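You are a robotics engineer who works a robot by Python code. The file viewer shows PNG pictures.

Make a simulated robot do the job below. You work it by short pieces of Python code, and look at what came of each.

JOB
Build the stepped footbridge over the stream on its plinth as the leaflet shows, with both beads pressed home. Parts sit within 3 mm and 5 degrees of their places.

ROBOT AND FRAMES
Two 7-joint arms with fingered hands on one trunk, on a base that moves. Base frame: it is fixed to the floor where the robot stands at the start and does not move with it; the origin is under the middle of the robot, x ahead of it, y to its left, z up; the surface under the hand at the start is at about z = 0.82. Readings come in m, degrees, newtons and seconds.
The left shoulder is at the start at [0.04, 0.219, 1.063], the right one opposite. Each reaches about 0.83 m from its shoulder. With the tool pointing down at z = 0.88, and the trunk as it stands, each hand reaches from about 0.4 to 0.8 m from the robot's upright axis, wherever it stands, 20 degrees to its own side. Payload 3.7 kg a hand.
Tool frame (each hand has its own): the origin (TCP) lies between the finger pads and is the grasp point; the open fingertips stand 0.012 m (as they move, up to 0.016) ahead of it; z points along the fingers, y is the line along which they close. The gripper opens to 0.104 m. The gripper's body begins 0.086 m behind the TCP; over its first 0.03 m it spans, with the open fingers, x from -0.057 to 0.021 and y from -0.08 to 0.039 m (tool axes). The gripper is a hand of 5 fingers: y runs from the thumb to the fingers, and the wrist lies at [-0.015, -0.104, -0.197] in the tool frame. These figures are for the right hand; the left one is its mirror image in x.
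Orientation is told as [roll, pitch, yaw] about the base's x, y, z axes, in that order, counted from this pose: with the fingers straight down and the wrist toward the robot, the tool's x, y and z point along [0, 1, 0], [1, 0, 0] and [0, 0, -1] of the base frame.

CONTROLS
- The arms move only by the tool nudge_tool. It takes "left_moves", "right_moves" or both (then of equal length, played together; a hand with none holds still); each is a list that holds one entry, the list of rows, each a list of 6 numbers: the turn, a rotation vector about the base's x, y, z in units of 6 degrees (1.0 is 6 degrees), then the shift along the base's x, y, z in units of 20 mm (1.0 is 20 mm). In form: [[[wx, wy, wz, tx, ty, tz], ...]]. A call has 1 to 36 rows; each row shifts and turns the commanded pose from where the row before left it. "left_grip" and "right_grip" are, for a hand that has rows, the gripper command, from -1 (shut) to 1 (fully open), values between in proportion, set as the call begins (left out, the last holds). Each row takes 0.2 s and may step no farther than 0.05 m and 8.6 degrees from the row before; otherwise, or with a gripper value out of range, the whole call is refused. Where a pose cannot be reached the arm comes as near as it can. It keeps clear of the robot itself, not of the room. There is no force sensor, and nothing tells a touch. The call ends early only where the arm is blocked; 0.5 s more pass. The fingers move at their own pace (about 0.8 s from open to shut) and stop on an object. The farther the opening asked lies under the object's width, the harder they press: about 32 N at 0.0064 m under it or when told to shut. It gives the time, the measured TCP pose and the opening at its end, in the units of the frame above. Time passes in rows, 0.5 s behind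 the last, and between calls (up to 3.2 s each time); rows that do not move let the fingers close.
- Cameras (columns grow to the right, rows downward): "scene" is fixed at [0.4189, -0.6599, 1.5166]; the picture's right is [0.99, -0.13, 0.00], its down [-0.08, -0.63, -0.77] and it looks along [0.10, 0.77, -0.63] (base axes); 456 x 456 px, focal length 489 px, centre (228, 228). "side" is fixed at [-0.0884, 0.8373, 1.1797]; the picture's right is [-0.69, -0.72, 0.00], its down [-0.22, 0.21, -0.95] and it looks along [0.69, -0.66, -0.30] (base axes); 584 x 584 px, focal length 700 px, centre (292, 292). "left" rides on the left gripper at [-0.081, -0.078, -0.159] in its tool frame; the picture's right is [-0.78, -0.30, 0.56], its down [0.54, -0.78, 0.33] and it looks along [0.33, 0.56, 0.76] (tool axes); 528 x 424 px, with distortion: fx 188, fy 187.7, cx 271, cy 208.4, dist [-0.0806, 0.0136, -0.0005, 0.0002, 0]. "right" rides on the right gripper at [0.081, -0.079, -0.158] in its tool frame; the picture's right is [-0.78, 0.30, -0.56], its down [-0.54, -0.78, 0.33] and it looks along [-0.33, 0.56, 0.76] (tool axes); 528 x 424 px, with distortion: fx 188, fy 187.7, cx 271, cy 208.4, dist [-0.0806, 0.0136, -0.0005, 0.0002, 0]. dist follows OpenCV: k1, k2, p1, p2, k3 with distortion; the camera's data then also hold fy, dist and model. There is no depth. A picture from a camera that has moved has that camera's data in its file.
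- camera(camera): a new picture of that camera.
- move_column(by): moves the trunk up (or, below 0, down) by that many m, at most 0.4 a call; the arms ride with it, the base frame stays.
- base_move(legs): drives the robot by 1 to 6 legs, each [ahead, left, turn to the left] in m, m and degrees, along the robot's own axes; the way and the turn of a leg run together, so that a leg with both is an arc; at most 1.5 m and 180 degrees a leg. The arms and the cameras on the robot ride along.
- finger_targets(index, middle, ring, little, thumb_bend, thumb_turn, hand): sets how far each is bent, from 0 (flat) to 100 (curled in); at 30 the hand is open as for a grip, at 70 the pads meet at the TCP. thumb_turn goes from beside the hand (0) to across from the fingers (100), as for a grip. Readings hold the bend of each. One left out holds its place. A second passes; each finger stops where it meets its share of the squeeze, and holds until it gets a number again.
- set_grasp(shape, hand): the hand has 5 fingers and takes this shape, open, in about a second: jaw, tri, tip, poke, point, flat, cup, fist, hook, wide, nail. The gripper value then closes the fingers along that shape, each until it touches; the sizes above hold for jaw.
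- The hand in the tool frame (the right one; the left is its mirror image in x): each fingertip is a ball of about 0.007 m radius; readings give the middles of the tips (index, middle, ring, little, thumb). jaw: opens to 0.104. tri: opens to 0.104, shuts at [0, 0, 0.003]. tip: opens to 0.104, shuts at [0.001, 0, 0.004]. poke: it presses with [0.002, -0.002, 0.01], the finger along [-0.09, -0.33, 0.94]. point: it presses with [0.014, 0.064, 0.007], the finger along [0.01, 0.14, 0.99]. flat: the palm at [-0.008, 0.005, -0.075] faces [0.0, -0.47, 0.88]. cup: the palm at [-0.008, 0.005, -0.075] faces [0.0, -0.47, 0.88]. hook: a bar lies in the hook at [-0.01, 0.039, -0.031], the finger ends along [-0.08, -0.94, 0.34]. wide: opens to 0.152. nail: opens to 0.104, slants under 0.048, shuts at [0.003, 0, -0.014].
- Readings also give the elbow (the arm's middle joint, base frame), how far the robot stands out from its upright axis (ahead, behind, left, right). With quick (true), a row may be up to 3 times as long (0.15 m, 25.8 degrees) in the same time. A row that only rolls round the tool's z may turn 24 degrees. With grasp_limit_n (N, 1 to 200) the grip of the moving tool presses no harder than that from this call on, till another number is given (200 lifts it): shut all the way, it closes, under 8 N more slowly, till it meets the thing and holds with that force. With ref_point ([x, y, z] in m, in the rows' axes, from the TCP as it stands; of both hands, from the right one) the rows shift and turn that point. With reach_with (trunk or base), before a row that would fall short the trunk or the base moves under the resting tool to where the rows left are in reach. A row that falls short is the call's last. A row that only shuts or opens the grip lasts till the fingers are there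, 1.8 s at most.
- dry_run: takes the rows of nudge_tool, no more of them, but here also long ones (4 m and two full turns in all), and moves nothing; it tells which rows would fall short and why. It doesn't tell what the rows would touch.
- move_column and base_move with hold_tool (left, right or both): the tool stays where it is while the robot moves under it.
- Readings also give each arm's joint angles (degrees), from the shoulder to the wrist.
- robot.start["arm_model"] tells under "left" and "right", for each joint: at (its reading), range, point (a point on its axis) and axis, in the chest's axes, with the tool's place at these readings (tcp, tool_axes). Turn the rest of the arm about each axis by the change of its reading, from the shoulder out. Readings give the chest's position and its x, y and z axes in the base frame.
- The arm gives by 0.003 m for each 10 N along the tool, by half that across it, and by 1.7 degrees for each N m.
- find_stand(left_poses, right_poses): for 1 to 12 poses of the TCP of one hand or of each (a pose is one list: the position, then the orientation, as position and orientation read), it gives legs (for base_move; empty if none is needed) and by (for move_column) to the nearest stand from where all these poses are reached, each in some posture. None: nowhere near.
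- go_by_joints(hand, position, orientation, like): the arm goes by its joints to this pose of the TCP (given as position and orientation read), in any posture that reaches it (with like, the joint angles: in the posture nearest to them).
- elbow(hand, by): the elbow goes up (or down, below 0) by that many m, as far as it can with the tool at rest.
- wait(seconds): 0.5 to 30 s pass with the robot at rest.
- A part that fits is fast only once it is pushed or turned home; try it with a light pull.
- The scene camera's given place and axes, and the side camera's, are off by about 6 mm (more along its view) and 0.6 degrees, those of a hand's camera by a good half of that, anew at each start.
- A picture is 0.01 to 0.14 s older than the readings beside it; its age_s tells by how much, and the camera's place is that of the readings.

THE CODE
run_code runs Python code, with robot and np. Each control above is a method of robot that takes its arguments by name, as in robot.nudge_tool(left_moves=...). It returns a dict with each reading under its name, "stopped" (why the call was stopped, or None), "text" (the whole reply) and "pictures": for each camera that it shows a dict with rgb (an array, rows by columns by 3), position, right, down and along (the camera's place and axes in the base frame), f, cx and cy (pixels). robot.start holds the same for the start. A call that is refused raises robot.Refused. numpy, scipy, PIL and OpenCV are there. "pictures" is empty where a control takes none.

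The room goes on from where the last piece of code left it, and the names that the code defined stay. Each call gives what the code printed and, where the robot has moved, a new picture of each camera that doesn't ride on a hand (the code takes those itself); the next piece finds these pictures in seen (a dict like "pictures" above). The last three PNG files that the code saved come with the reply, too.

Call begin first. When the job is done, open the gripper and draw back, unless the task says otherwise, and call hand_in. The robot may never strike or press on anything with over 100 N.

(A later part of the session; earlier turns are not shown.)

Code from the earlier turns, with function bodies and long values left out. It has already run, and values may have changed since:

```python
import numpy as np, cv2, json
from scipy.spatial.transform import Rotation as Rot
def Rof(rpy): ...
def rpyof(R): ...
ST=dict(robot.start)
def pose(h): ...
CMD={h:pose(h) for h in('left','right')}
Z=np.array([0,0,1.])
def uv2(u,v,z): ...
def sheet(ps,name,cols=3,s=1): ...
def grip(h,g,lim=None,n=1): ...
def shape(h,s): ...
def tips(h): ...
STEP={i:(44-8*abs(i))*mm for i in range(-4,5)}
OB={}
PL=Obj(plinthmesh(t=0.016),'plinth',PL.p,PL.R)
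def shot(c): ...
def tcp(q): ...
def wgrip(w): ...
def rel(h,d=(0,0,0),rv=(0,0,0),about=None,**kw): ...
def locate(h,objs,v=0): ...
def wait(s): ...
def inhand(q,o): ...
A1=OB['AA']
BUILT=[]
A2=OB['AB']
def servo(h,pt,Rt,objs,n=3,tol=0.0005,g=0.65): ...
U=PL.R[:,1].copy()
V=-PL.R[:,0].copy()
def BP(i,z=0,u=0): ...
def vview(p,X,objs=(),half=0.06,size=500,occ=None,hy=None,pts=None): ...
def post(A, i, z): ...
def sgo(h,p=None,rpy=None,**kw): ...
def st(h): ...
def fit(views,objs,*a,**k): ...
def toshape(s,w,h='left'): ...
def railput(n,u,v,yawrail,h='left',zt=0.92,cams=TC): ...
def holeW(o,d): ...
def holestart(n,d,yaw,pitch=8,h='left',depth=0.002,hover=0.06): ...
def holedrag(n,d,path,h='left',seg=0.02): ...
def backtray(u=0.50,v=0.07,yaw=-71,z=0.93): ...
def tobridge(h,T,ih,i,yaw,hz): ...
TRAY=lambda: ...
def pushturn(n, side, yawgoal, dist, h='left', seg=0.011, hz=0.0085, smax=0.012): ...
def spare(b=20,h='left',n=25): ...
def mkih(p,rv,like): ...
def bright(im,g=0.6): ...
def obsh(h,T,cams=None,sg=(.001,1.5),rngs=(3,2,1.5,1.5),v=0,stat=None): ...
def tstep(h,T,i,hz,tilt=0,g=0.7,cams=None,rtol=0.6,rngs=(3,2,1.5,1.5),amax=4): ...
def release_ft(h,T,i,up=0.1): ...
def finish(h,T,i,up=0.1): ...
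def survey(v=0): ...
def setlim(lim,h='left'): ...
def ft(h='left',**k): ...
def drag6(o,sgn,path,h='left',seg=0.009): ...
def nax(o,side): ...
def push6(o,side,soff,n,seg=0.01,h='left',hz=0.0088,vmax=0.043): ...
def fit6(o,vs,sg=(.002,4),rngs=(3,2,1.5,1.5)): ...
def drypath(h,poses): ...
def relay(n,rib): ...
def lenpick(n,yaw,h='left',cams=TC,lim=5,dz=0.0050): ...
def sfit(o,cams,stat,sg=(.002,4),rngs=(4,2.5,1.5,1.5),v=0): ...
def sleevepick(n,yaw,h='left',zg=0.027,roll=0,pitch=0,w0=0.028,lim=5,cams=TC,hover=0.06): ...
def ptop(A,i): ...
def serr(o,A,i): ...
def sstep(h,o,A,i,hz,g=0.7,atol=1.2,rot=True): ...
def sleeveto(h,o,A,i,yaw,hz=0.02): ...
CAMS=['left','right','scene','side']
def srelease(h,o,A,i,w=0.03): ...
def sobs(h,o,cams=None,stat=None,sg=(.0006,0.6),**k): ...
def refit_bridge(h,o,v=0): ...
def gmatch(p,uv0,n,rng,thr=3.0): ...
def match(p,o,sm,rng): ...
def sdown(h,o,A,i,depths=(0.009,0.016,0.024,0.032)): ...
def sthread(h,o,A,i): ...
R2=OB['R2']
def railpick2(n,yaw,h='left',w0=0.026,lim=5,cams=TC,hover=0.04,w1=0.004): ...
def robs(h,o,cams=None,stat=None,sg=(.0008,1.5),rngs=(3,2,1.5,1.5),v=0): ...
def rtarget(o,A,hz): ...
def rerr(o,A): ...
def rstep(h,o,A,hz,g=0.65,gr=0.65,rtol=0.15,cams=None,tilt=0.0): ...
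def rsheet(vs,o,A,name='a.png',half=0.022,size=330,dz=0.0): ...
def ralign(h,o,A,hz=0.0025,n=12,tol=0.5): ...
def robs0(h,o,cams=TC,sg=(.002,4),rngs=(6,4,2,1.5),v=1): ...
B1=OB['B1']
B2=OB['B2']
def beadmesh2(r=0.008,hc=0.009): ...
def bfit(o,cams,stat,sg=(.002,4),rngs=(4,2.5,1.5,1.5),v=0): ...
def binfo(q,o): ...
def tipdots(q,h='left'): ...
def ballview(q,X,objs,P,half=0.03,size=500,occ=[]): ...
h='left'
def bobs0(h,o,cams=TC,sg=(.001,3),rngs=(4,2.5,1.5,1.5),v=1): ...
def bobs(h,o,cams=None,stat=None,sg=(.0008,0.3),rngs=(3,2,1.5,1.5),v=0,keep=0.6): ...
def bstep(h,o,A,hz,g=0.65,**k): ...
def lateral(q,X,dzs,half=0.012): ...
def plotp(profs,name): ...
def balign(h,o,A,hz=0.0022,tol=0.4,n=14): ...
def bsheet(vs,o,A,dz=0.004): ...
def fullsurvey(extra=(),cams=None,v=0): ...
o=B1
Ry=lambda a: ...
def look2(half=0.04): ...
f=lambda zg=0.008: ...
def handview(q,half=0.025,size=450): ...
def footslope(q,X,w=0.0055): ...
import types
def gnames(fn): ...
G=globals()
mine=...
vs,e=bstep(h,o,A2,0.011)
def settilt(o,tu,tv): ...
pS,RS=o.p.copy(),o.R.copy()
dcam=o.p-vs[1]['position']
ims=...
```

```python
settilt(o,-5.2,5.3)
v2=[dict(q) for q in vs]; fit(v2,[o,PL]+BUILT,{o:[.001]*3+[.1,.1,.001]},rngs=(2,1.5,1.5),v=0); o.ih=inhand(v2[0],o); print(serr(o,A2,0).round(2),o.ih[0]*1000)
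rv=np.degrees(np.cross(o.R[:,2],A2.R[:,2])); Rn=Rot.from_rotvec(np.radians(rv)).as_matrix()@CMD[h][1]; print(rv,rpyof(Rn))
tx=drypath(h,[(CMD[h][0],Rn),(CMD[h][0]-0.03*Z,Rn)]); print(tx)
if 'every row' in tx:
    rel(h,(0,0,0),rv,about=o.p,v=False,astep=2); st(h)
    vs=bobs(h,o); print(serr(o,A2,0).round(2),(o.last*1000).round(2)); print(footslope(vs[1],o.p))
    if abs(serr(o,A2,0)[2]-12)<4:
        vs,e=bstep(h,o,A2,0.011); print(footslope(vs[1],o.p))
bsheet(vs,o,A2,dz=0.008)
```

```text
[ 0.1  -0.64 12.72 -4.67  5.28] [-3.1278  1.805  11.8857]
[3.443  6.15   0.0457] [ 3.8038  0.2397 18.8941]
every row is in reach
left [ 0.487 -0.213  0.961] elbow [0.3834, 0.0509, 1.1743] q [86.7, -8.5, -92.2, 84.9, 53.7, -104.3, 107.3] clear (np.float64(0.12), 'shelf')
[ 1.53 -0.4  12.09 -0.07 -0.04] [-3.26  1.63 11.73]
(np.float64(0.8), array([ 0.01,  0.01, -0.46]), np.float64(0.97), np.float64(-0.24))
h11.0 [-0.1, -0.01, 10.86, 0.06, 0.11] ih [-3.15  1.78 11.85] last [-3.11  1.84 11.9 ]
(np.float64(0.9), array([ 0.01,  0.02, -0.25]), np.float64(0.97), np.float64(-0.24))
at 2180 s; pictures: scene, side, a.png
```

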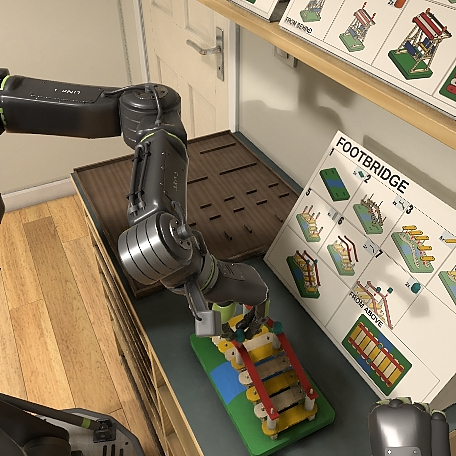

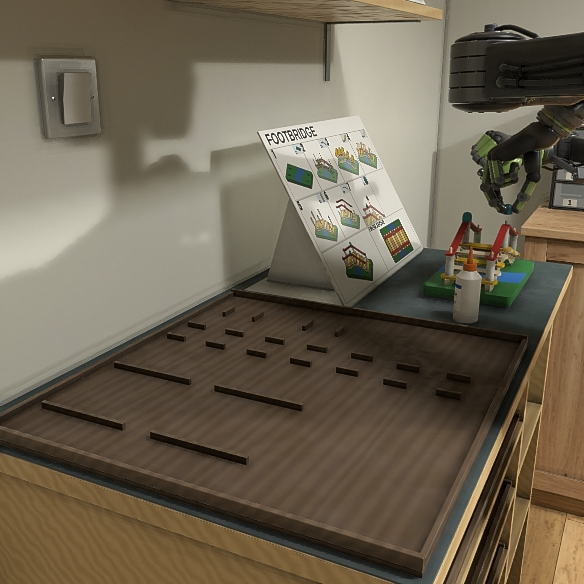

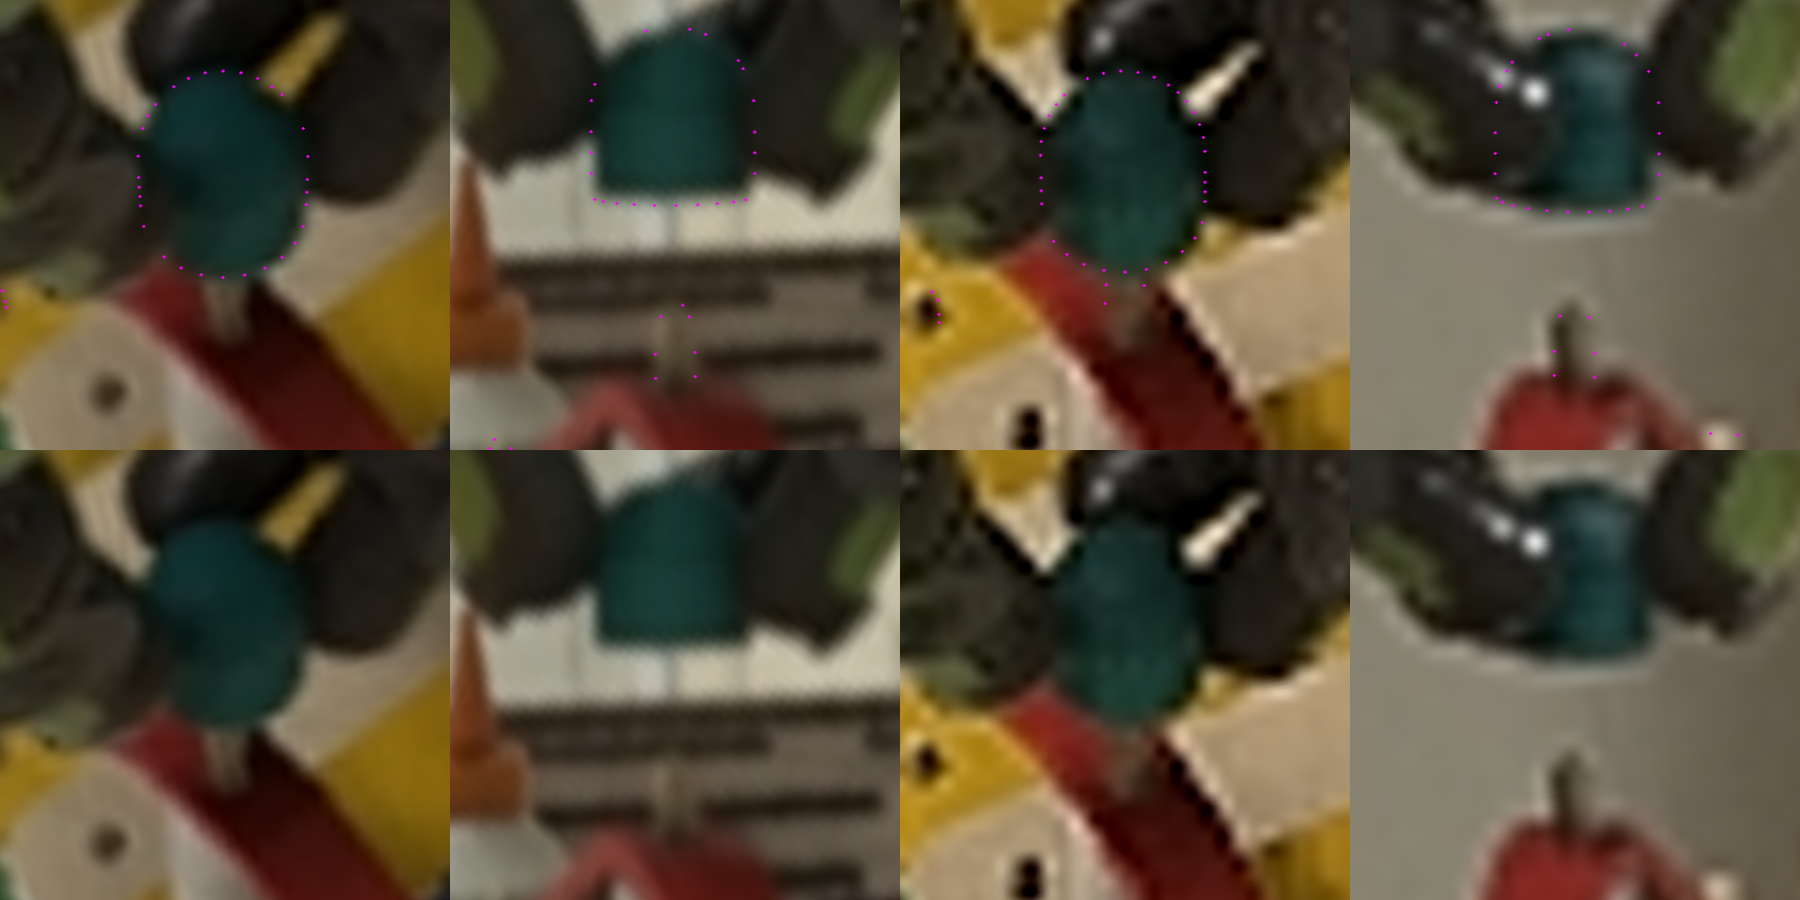

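```python
vs,e=bstep(h,o,A2,0.006)
vs,e,ok=balign(h,o,A2); print(ok)
if ok: vs,e=bstep(h,o,A2,-0.0028,g=0.5,keep=0.0,sg=(.0015,0.3),rngs=(4,2.5,1.5,1.5))
print(ST[h+'_gripper_width'],(tips(h)[[0,1,4]]*1000).round(1).tolist())
bsheet(vs,o,A2)
```

```text
h6.0 [-1.22, -0.47, 6.34, 0.04, 0.05] ih [-3.23  1.69 11.78] last [-3.33  1.57 11.67]
h2.2 [-0.61, -0.32, 2.16, 0.2, 0.08] ih [-3.25  1.6  11.78] last [-3.28  1.46 11.77]
h2.2 [-0.43, 0.06, 1.51, 0.16, 0.14] ih [-3.32  1.55 11.78] last [-3.43  1.48 11.78]
h2.2 [-0.49, 0.13, 1.59, 0.2, 0.14] ih [-3.38  1.5  11.78] last [-3.47  1.42 11.78]
h2.2 [-0.18, 0.06, 2.4, 0.22, 0.09] ih [-3.35  1.55 11.82] last [-3.31  1.62 11.88]
True
h-2.8 [0.27, -0.02, -1.22, 0.18, 0.15] ih [-3.37  1.44 11.79] last [-3.37  1.44 11.79]
0.0115 [[-9.2, 13.7, 4.6], [8.2, 7.4, 3.0], [-0.9, -10.3, 2.3]]
at 2183 s; pictures: scene, side, a.png
```

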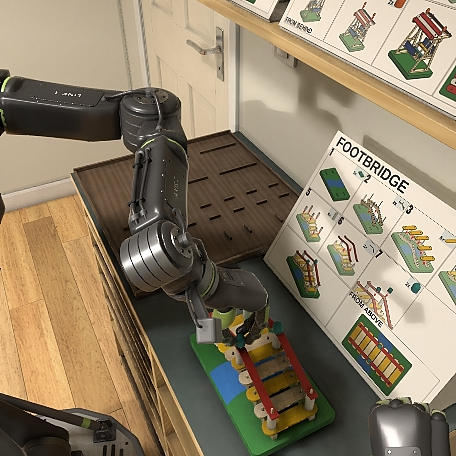

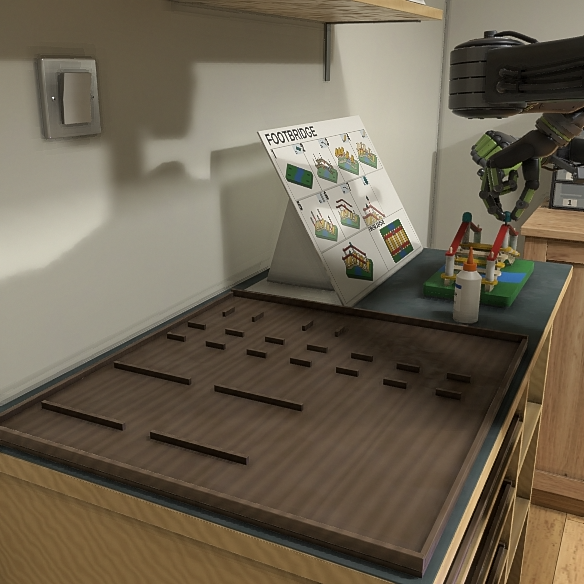

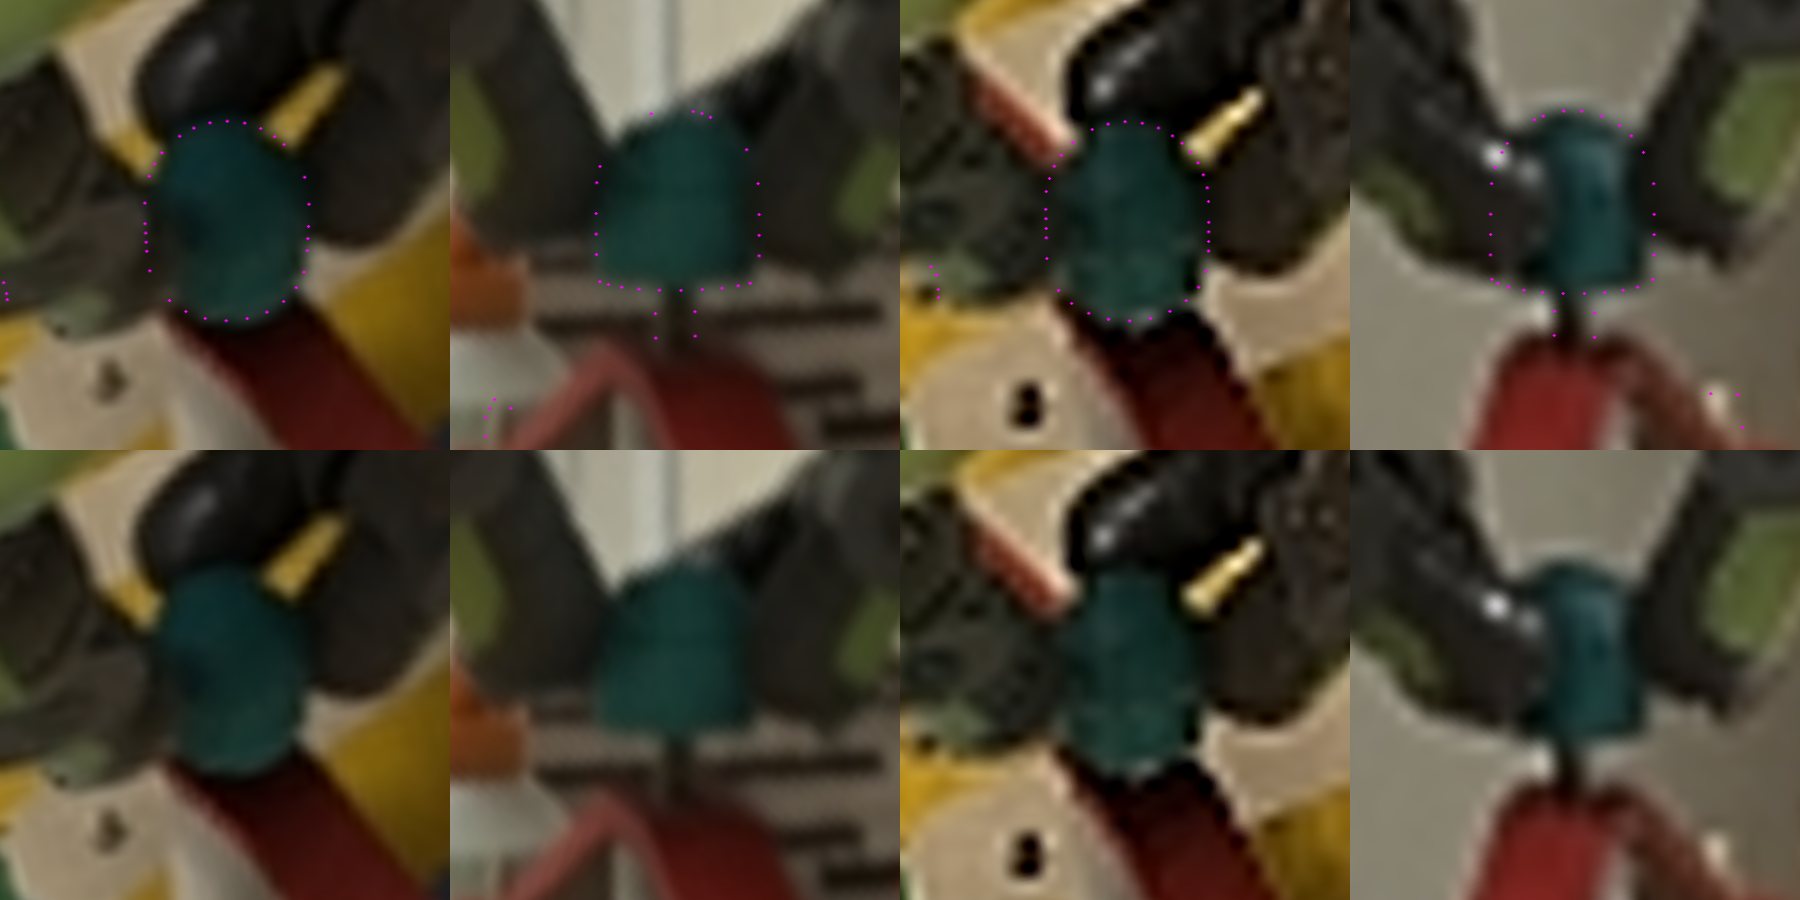

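```python
for hz in (-0.0042,-0.007,-0.0095):
    vs,e=bstep(h,o,A2,hz,g=0.5,keep=0.0,sg=(.0015,0.3),rngs=(4,2.5,1.5,1.5)); print(ST[h+'_gripper_width'],(tips(h)[[0,1,4]]*1000).round(1).tolist(),'tcp-cmd',((tcp(vs[0])[0]-CMD[h][0])*1000).round(1))
    if e[2]>hz*1000+2.5: break
bsheet(vs,o,A2,dz=0)
```

```text
h-4.2 [0.74, 0.25, -4.69, 0.16, 0.12] ih [-3.14  1.54 12.26] last [-3.14  1.54 12.26]
0.0115 [[-9.2, 13.7, 4.6], [8.2, 7.4, 3.0], [-0.9, -10.3, 2.3]] tcp-cmd [ 7.4 -3.   3.7]
h-7.0 [0.39, 0.36, -7.58, 0.33, 0.11] ih [-3.34  1.99 12.08] last [-3.34  1.99 12.08]
0.0115 [[-9.2, 13.7, 4.6], [8.2, 7.4, 3.0], [-0.9, -10.3, 2.3]] tcp-cmd [ 6.9 -2.7  2.9]
h-9.5 [0.48, 0.3, -8.72, 0.18, 0.15] ih [-2.7   2.19 11.02] last [-2.7   2.19 11.02]
0.0067 [[-8.1, 11.9, 3.8], [8.2, 7.4, 3.0], [-1.1, -8.9, 0.6]] tcp-cmd [ 7.  -3.1  2.6]
at 2184 s; pictures: scene, side, a.png
```

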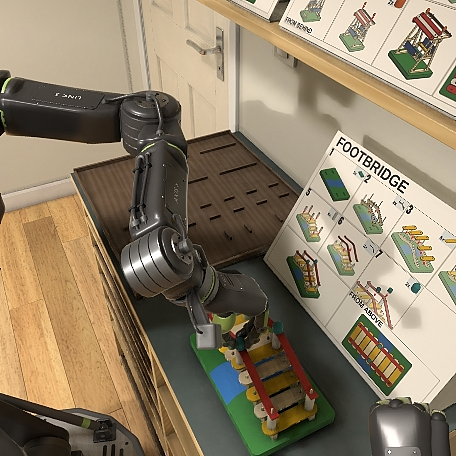

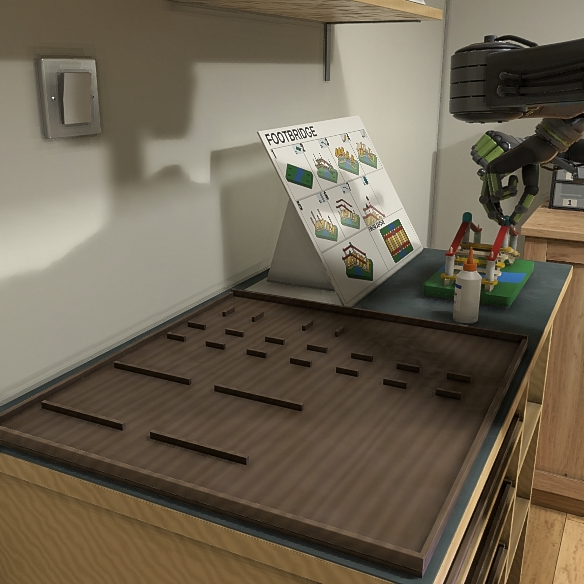

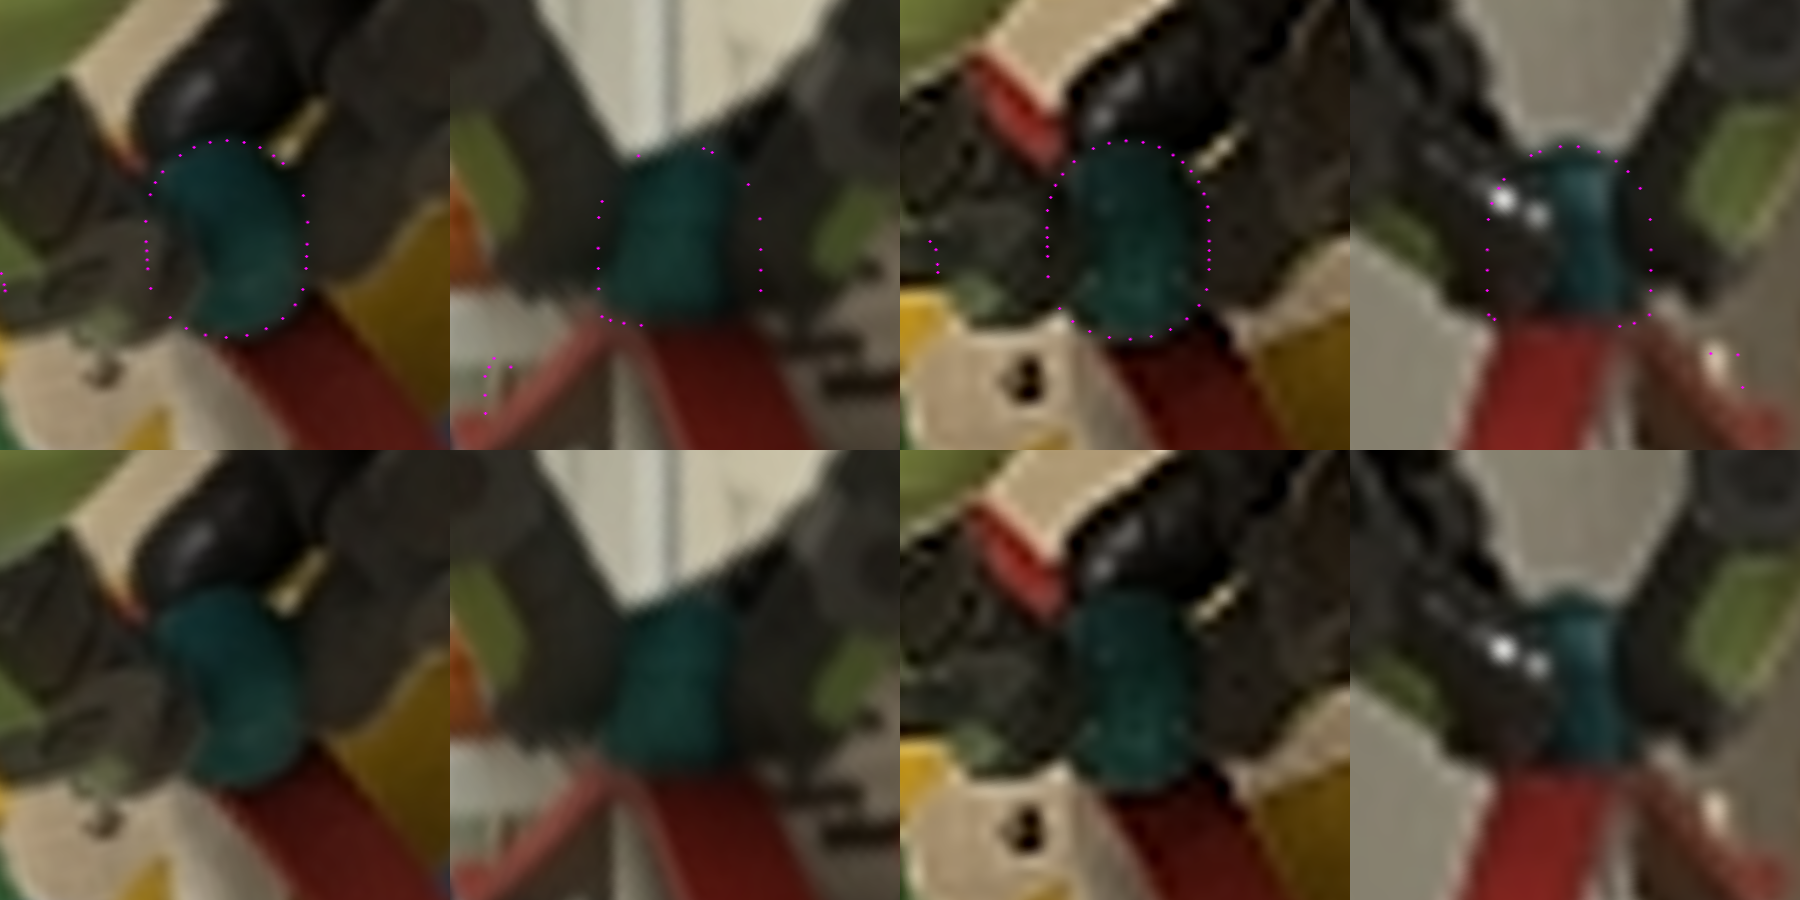

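```python
rel(h,(-0.0003,0,-0.0028),v=False); o.ih=(o.ih[0]-np.array([0,0,0.001]),o.ih[1])
vs=bobs(h,o,keep=0.0,sg=(.002,0.3),rngs=(4,2.5,1.5,1.5)); print(serr(o,A2,0).round(2),'ih',(o.ih[0]*1000).round(2),'tcp-cmd',((tcp(vs[0])[0]-CMD[h][0])*1000).round(1))
vs0=vs
rel(h,(-0.0003,0,0.0048),step=0.003,v=False)
sv=[(x,x.p.copy(),x.R.copy()) for x in BUILT]
vs=bobs(h,o,keep=0.0,sg=(.002,0.3),rngs=(4,2.5,1.5,1.5)); print(serr(o,A2,0).round(2),'ih',(o.ih[0]*1000).round(2),'tcp-cmd',((tcp(vs[0])[0]-CMD[h][0])*1000).round(1))
v2=[dict(q) for q in vs]; fit(v2,[PL]+BUILT+[o],{R2:[.002]*3+[1,1,.3]},rngs=(4,2.5,1.5),v=0); print('rail',rerr(R2,A2).round(2).tolist())
for x,p_,R_ in sv: x.p,x.R=p_,R_
sheet([vview(q,ptop(A2,0)-0.005*Z,[],half=0.03,size=450) for q in vs0[:4]]+[vview(q,ptop(A2,0)-0.005*Z,[],half=0.03,size=450) for q in vs[:4]],'a.png',cols=4)
```

```text
[ 0.31  0.54 -8.59  0.27  0.27] ih [-2.61  2.32  9.5 ] tcp-cmd [ 7. -3.  4.]
[ 0.78  1.41 -8.17 -0.49  0.06] ih [-1.78  3.78 10.97] tcp-cmd [ 6.2 -3.4  1. ]
rail [[0.53, -0.53, -11.09], [0.62, -0.75, -11.76], [0.5, -0.53, -12.43]]
at 2186 s; pictures: scene, side, a.png
```

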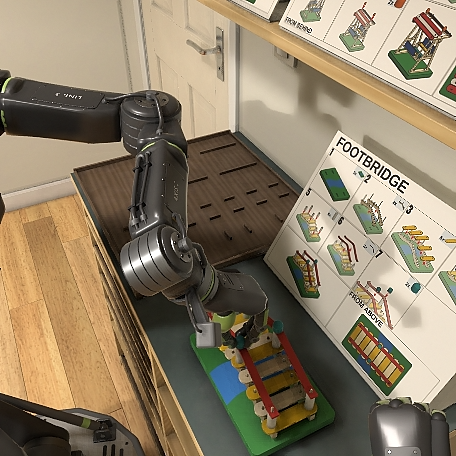

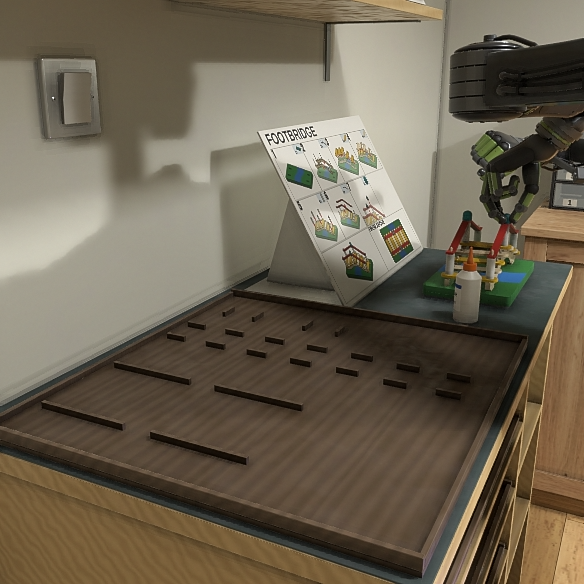

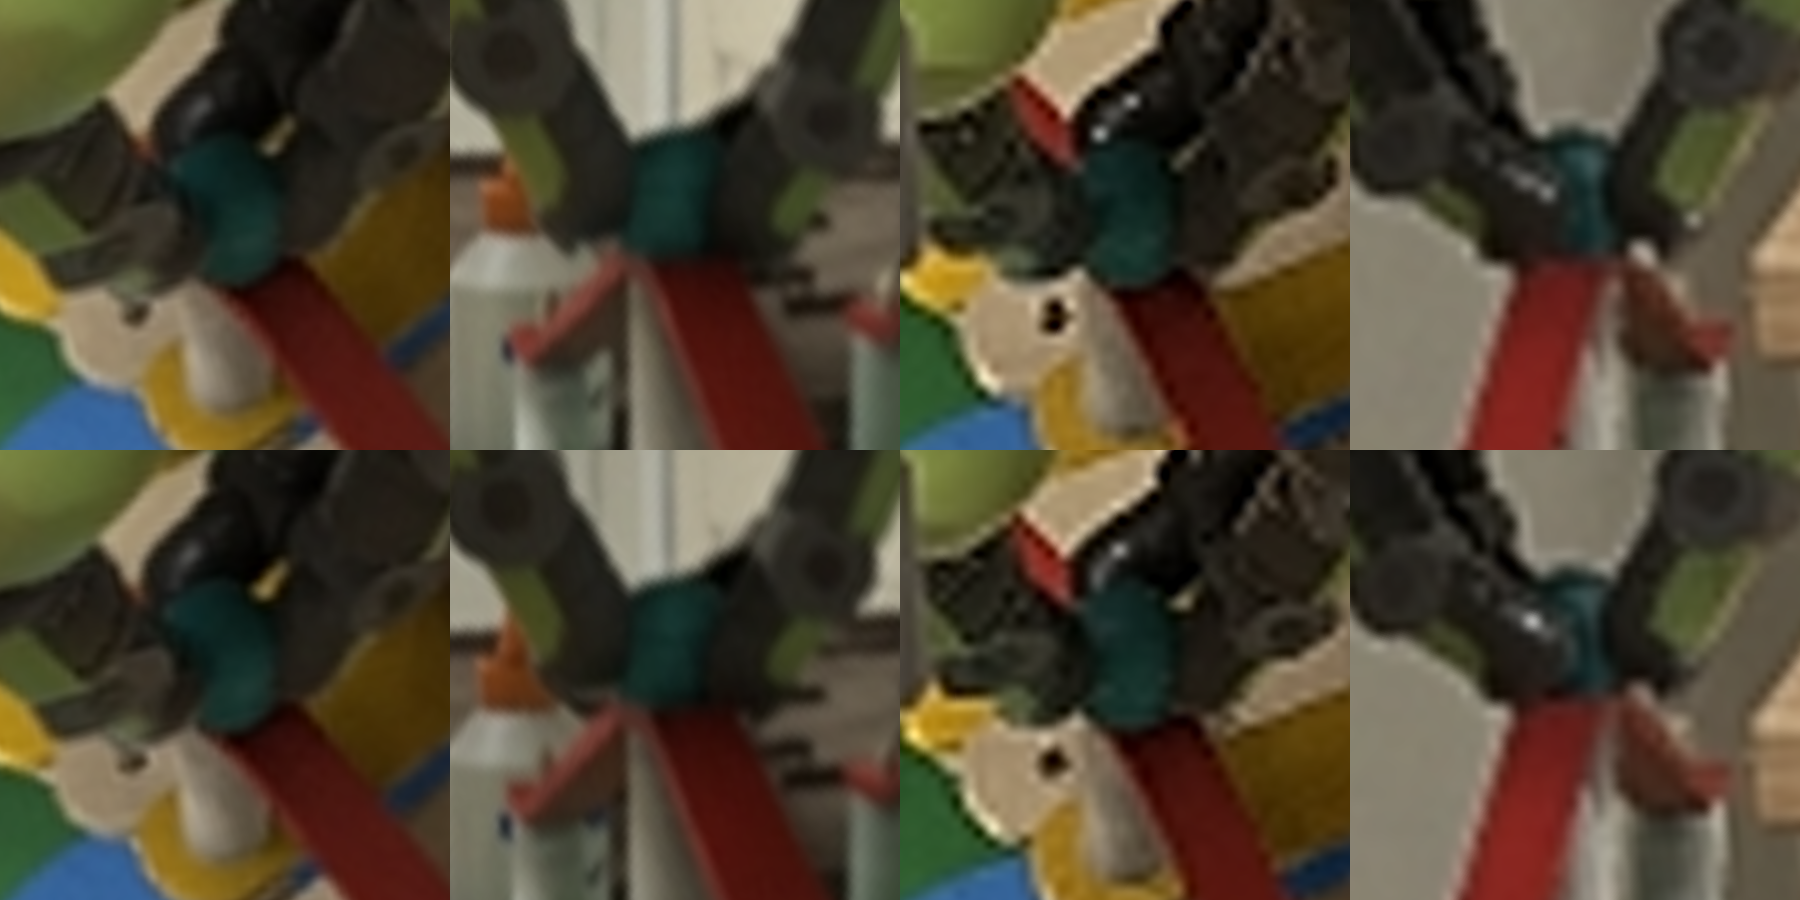

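```python
rel(h,(0.0002,0,-0.0052),step=0.003,v=False); o.ih=(np.array([-0.0026,0.0025,0.009]),o.ih[1])
vs=bobs(h,o,keep=0.0,sg=(.002,0.3),rngs=(4,2.5,1.5,1.5)); print(serr(o,A2,0).round(2),'ih',(o.ih[0]*1000).round(2),'tcp-cmd',((tcp(vs[0])[0]-CMD[h][0])*1000).round(1))
rel(h,(0,0,0.0015),v=False)
grip(h,wgrip(0.03),lim=200); wait(0.5); rel(h,(0,0,0.02),step=0.007,v=False); rel(h,(0,0,1.0-CMD[h][0][2]),step=0.015,v=False)
sgo(h,uv2(0.46,-0.25,1.0),(0,0,10))
o.p=ptop(A2,0)-0.0085*Z; o.R=np.eye(3)
vs=fullsurvey([B2,B1])
sheet([vview(q,BP(0,0.09),[],half=0.055,size=450) for q in vs[:4]]+[vview(q,BP(0,0.04),[],half=0.13,size=450) for q in vs[:4]],'a.png',cols=4)
```

```text
[ 0.93  0.69 -8.61  0.07  0.1 ] ih [-2.5   2.25  8.49] tcp-cmd [ 7.7 -2.7  3.4]
arch [[-31.8, -0.2], [-32.3, -0.2], [-32.6, -0.3]] z -0.15 [ -0.3  -0.1 109.3]
arch [[32.4, 0.5], [32.0, 0.5], [31.5, 0.4]] z -0.27 [ -0.4  -0.1 109.3]
-4 [[-0.5, -0.1, -0.5], [-0.7, -0.6, -0.4]] | -3 [[-0.1, -0.5, -0.3], [-0.3, -0.3, -0.3]] | -2 [[0.0, -0.1, -0.4], [-0.2, -0.2, -0.4]] | -1 [[0.0, 0.4, -0.4], [-0.2, -0.1, -0.4]] | 0 [[0.1, 0.3, -0.2], [-0.0, -1.1, 0.2]] | 1 [[-0.1, -0.2, -0.5], [-0.3, -0.3, -0.2]] | 2 [[0.1, 0.4, -0.3], [-0.1, -0.6, -0.1]] | 3 [[0.1, -0.4, 0.0], [-0.1, -0.6, 0.1]] | 4 [[0.2, 0.6, -0.3], [-0.1, -0.2, -0.2]] | 
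S1 [0.2, 0.4, -0.1, -0.5, 0.4] | S2 [-0.2, 0.9, 0.0, 0.2, -0.8] | S3 [0.6, 0.5, 2.3, 0.6, 1.2] | S5 [0.1, 1.5, 1.8, -0.0, 0.0] | S4 [0.7, 0.1, 2.0, -0.1, -0.6] | S6 [-0.1, 0.9, 1.3, -0.6, -1.2] | 
rail [[0.9, 0.5, 0.2], [0.9, 0.5, 0.2], [1.0, 0.5, 0.2]]
rail [[0.0, -0.0, -0.1], [-0.2, -0.0, -0.2], [-0.2, -0.0, -0.2]]
bead [ 0.69  0.   -8.19  0.65  0.43] gap over rail 0.2
bead [ 0.27  0.04 -8.28  0.27  0.51] gap over rail 0.5
at 2195 s; pictures: scene, side, a.png
```

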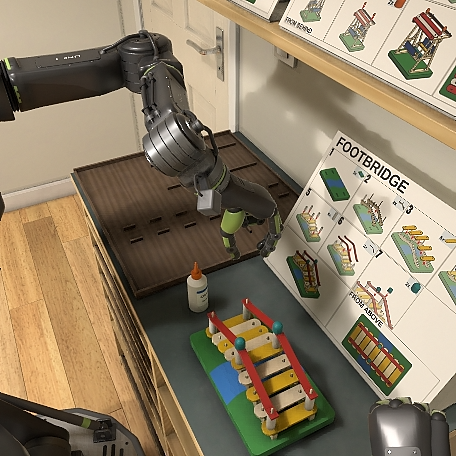

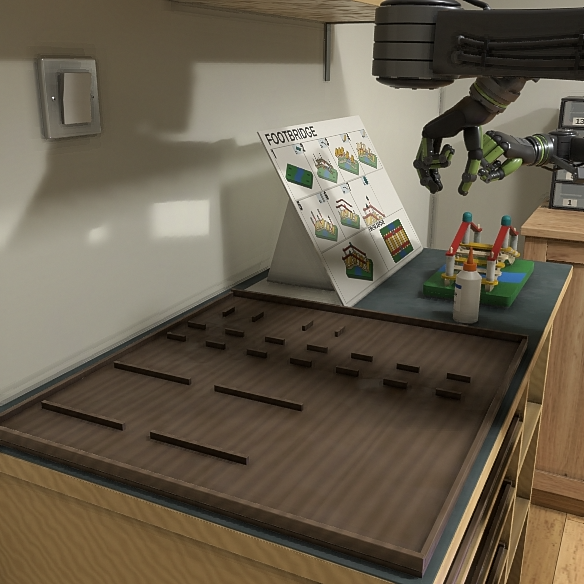

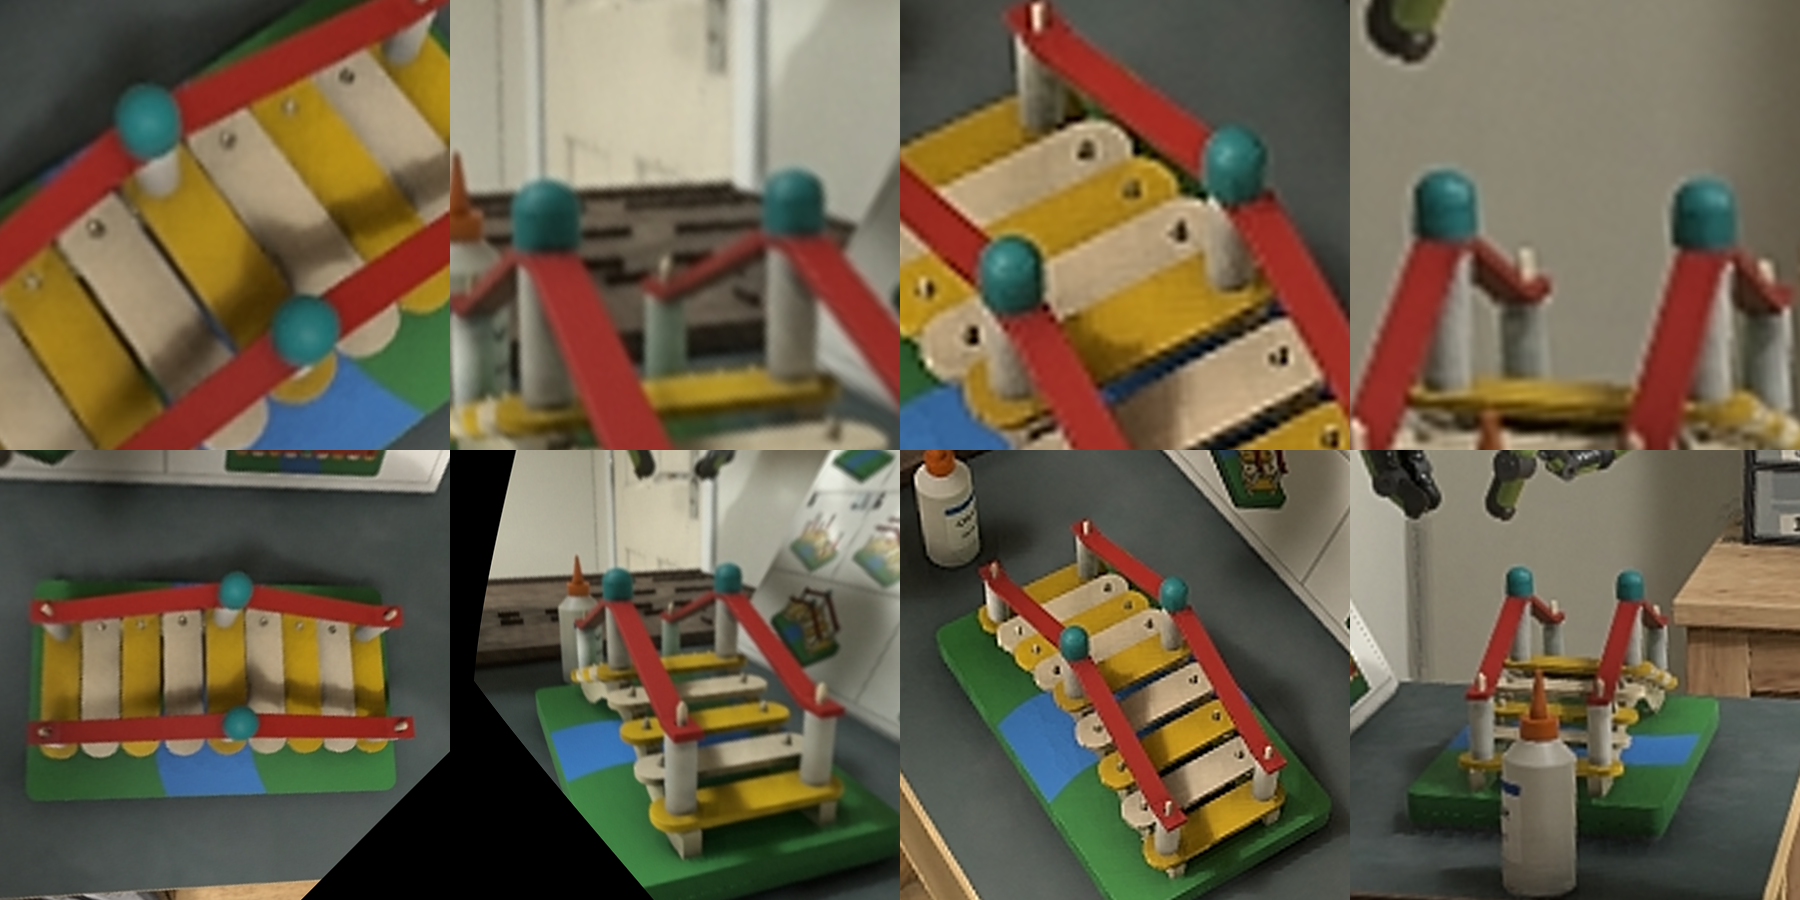

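```python
for n,A,i in (('S1',A1,4),('S2',A2,4),('S3',A1,0),('S5',A2,0),('S4',A1,-4),('S6',A2,-4)):
    OB[n].p[2]=post(A,i,STEP[i]+0.004)[2]
if B1 not in BUILT: BUILT.append(B1)
BEFORE={c:[shot(c) for k in range(4)] for c in ('right','side','scene')}
shape(h,'jaw'); toshape('tri',0.002,h); TN=tips(h)[[0,1,4]]; print(ST[h+'_gripper_width'],(TN*1000).round(1).tolist())
def nest(TN,rad=0.0142):
    from scipy.optimize import least_squares
    s=least_squares(lambda c:np.linalg.norm(TN-c,axis=1)-rad,TN.mean(0)+[0,0,0.009]); return s.x
NC=nest(TN); print(NC*1000)
def overbead(b,dz):
    Rt=Rof([0,0,19]); c=b.W([0,0,0.0087]); pt=c-Rt@NC
    sgo(h,np.r_[pt[:2],0.99],Rt,step=0.02); servo(h,pt+0.02*Z,Rt,[PL]+BUILT,2,0.0008)
    return servo(h,pt+dz*Z,Rt,[PL]+BUILT,6,0.0005,g=0.6),pt
q,pt=overbead(B2,0.004)
vs=[q]+[shot(c) for c in CAMS[1:]]; fit(vs[1:],[PL]+BUILT,v=0)
sheet([ballview(x,B2.p+0.014*Z,[B2],tipdots(q),half=0.03,size=450,occ=None) for x in vs],'a.png',cols=4)
```

```text
0.0002 [[-7.8, 0.6, 3.0], [8.4, -0.7, 2.4], [-0.1, -2.0, 0.9]]
[ 1.12    5.448  12.9282]
  servo 2 err mm [0.03 0.68 0.76] deg [0.02 0.16 0.1 ] sd [0.08 0.11 0.12]
  servo 4 err mm [-0.26  0.36  0.04] deg [0.08 0.12 0.14] sd [0.07 0.1  0.11]
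at 2206 s; pictures: scene, side, a.png
```

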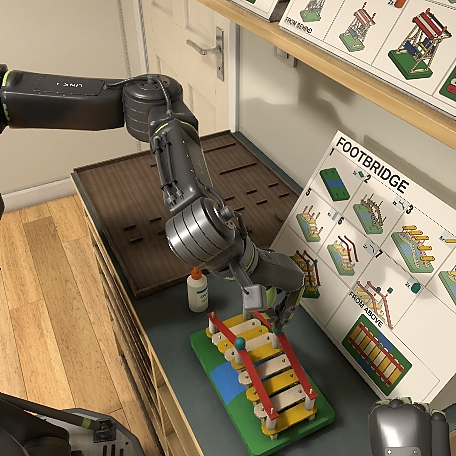

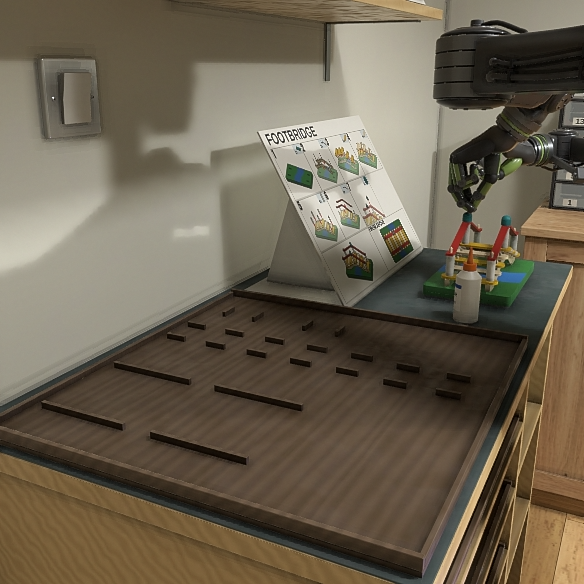

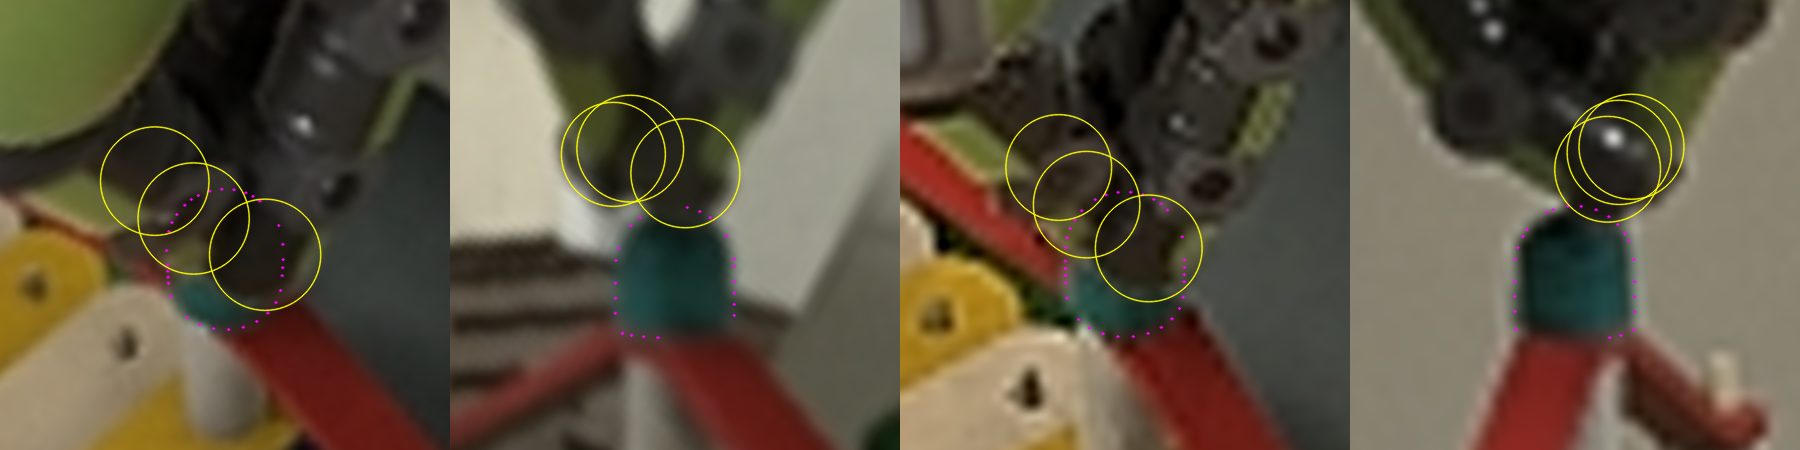

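```python
rel(h,(0,0,0.016),step=0.008,v=False)
grip(h,wgrip(0.014),lim=200); wait(0.5); grip(h,wgrip(0.006),lim=200); wait(0.5); TN=tips(h)[[0,1,4]]; print(ST[h+'_gripper_width'],(TN*1000).round(1).tolist())
NC=nest(TN); print(NC*1000)
if abs(NC[1])<0.004 and NC[2]>0.007:
    Rt=Rof([0,0,19]); pt=B2.W([0,0,0.0087])-Rt@NC
    servo(h,pt+0.012*Z,Rt,[PL]+BUILT,2,0.0008); q=servo(h,pt+0.003*Z,Rt,[PL]+BUILT,6,0.0005,g=0.6)
    vs=[q]+[shot(c) for c in CAMS[1:]]; fit(vs[1:],[PL]+BUILT,v=0)
    sheet([ballview(x,B2.p+0.014*Z,[B2],tipdots(q),half=0.03,size=450,occ=None) for x in vs],'a.png',cols=4)
```

```text
0.0061 [[-9.3, 10.0, 3.6], [9.0, 10.5, 4.0], [-0.1, -10.9, 3.0]]
[-0.0458  1.4039 10.0889]
  servo 2 err mm [ 0.29 -0.21 -0.02] deg [0.1  0.13 0.17] sd [0.07 0.1  0.11]
  servo 2 err mm [-0.15 -0.09 -0.26] deg [0.06 0.12 0.11] sd [0.06 0.09 0.11]
at 2213 s; pictures: scene, side, a.png
```

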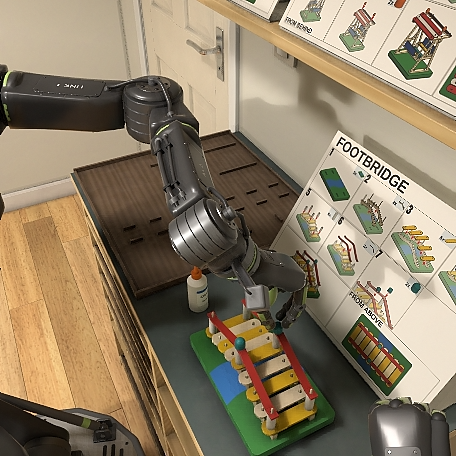

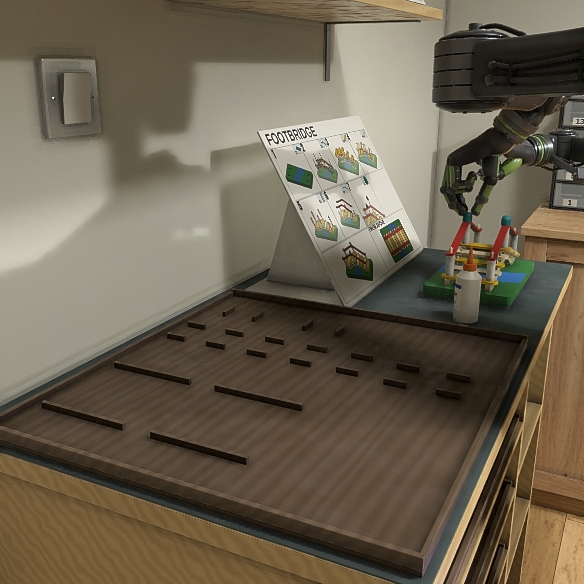

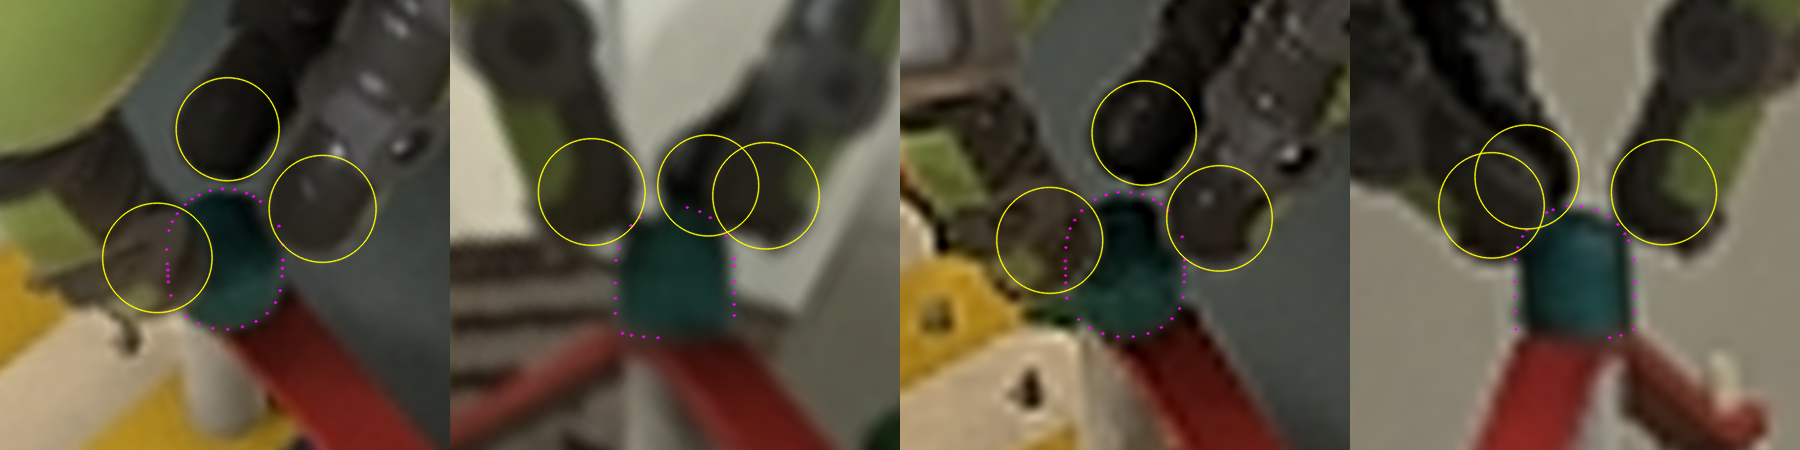

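```python
def pressb(b,pt,nmax=6,give=3.0):
    q=locate(h,[PL]+BUILT); d0=(tcp(q)[0]-CMD[h][0])[2]*1000; r0=(ST['left_position'][2]-CMD[h][0][2])*1000; print('free',round(d0,1),round(r0,1))
    for k in range(nmax):
        e=tcp(q)[0]-pt; rel(h,(-0.5*e[0],-0.5*e[1],-0.0025),v=False); q=locate(h,[PL]+BUILT); t=tcp(q)[0]
        d=(t-CMD[h][0])[2]*1000-d0; r=(ST['left_position'][2]-CMD[h][0][2])*1000-r0
        print('hand-target',((t-pt)@np.c_[U,V,Z]*1000).round(1),'give',round(d,1),round(r,1),ST[h+'_gripper_width'],(tips(h)[[0,1,4]]*1000).round(1).tolist())
        if (d+r)/2>give or (t-pt)[2]<-0.0075: break
    vs=[q]+[shot(c) for c in CAMS[1:]]; fit(vs[1:],[PL]+BUILT,v=0)
    sheet([vview(x,b.p+0.008*Z,[b],half=0.035,size=450) for x in vs],'a.png',cols=4); return vs
vs=pressb(B2,pt)
```

```text
free 3.3 2.2
hand-target [0.5 0.1 1.6] give 0.8 1.6 0.0068 [[-9.3, 10.0, 3.6], [9.0, 10.5, 4.0], [-0.1, -10.9, 3.0]]
hand-target [ 1.   0.  -1.6] give 0.2 0.6 0.0063 [[-9.3, 10.0, 3.6], [7.5, 10.4, 4.4], [-0.1, -10.9, 3.0]]
hand-target [ 0.4 -0.5 -5.1] give -0.9 0.2 0.0064 [[-9.3, 10.0, 3.6], [7.5, 10.4, 4.4], [0.3, -11.4, 2.9]]
hand-target [-0.1 -0.3 -6.6] give 0.1 1.3 0.0049 [[-9.2, 10.6, 3.8], [9.3, 10.3, 3.1], [0.3, -11.4, 2.9]]
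hand-target [ 0.1 -0.  -8.8] give 0.5 1.2 0.0066 [[-7.3, 9.5, 4.0], [7.6, 10.4, 3.6], [0.0, -9.9, 2.2]]
at 2216 s; pictures: scene, side, a.png
```

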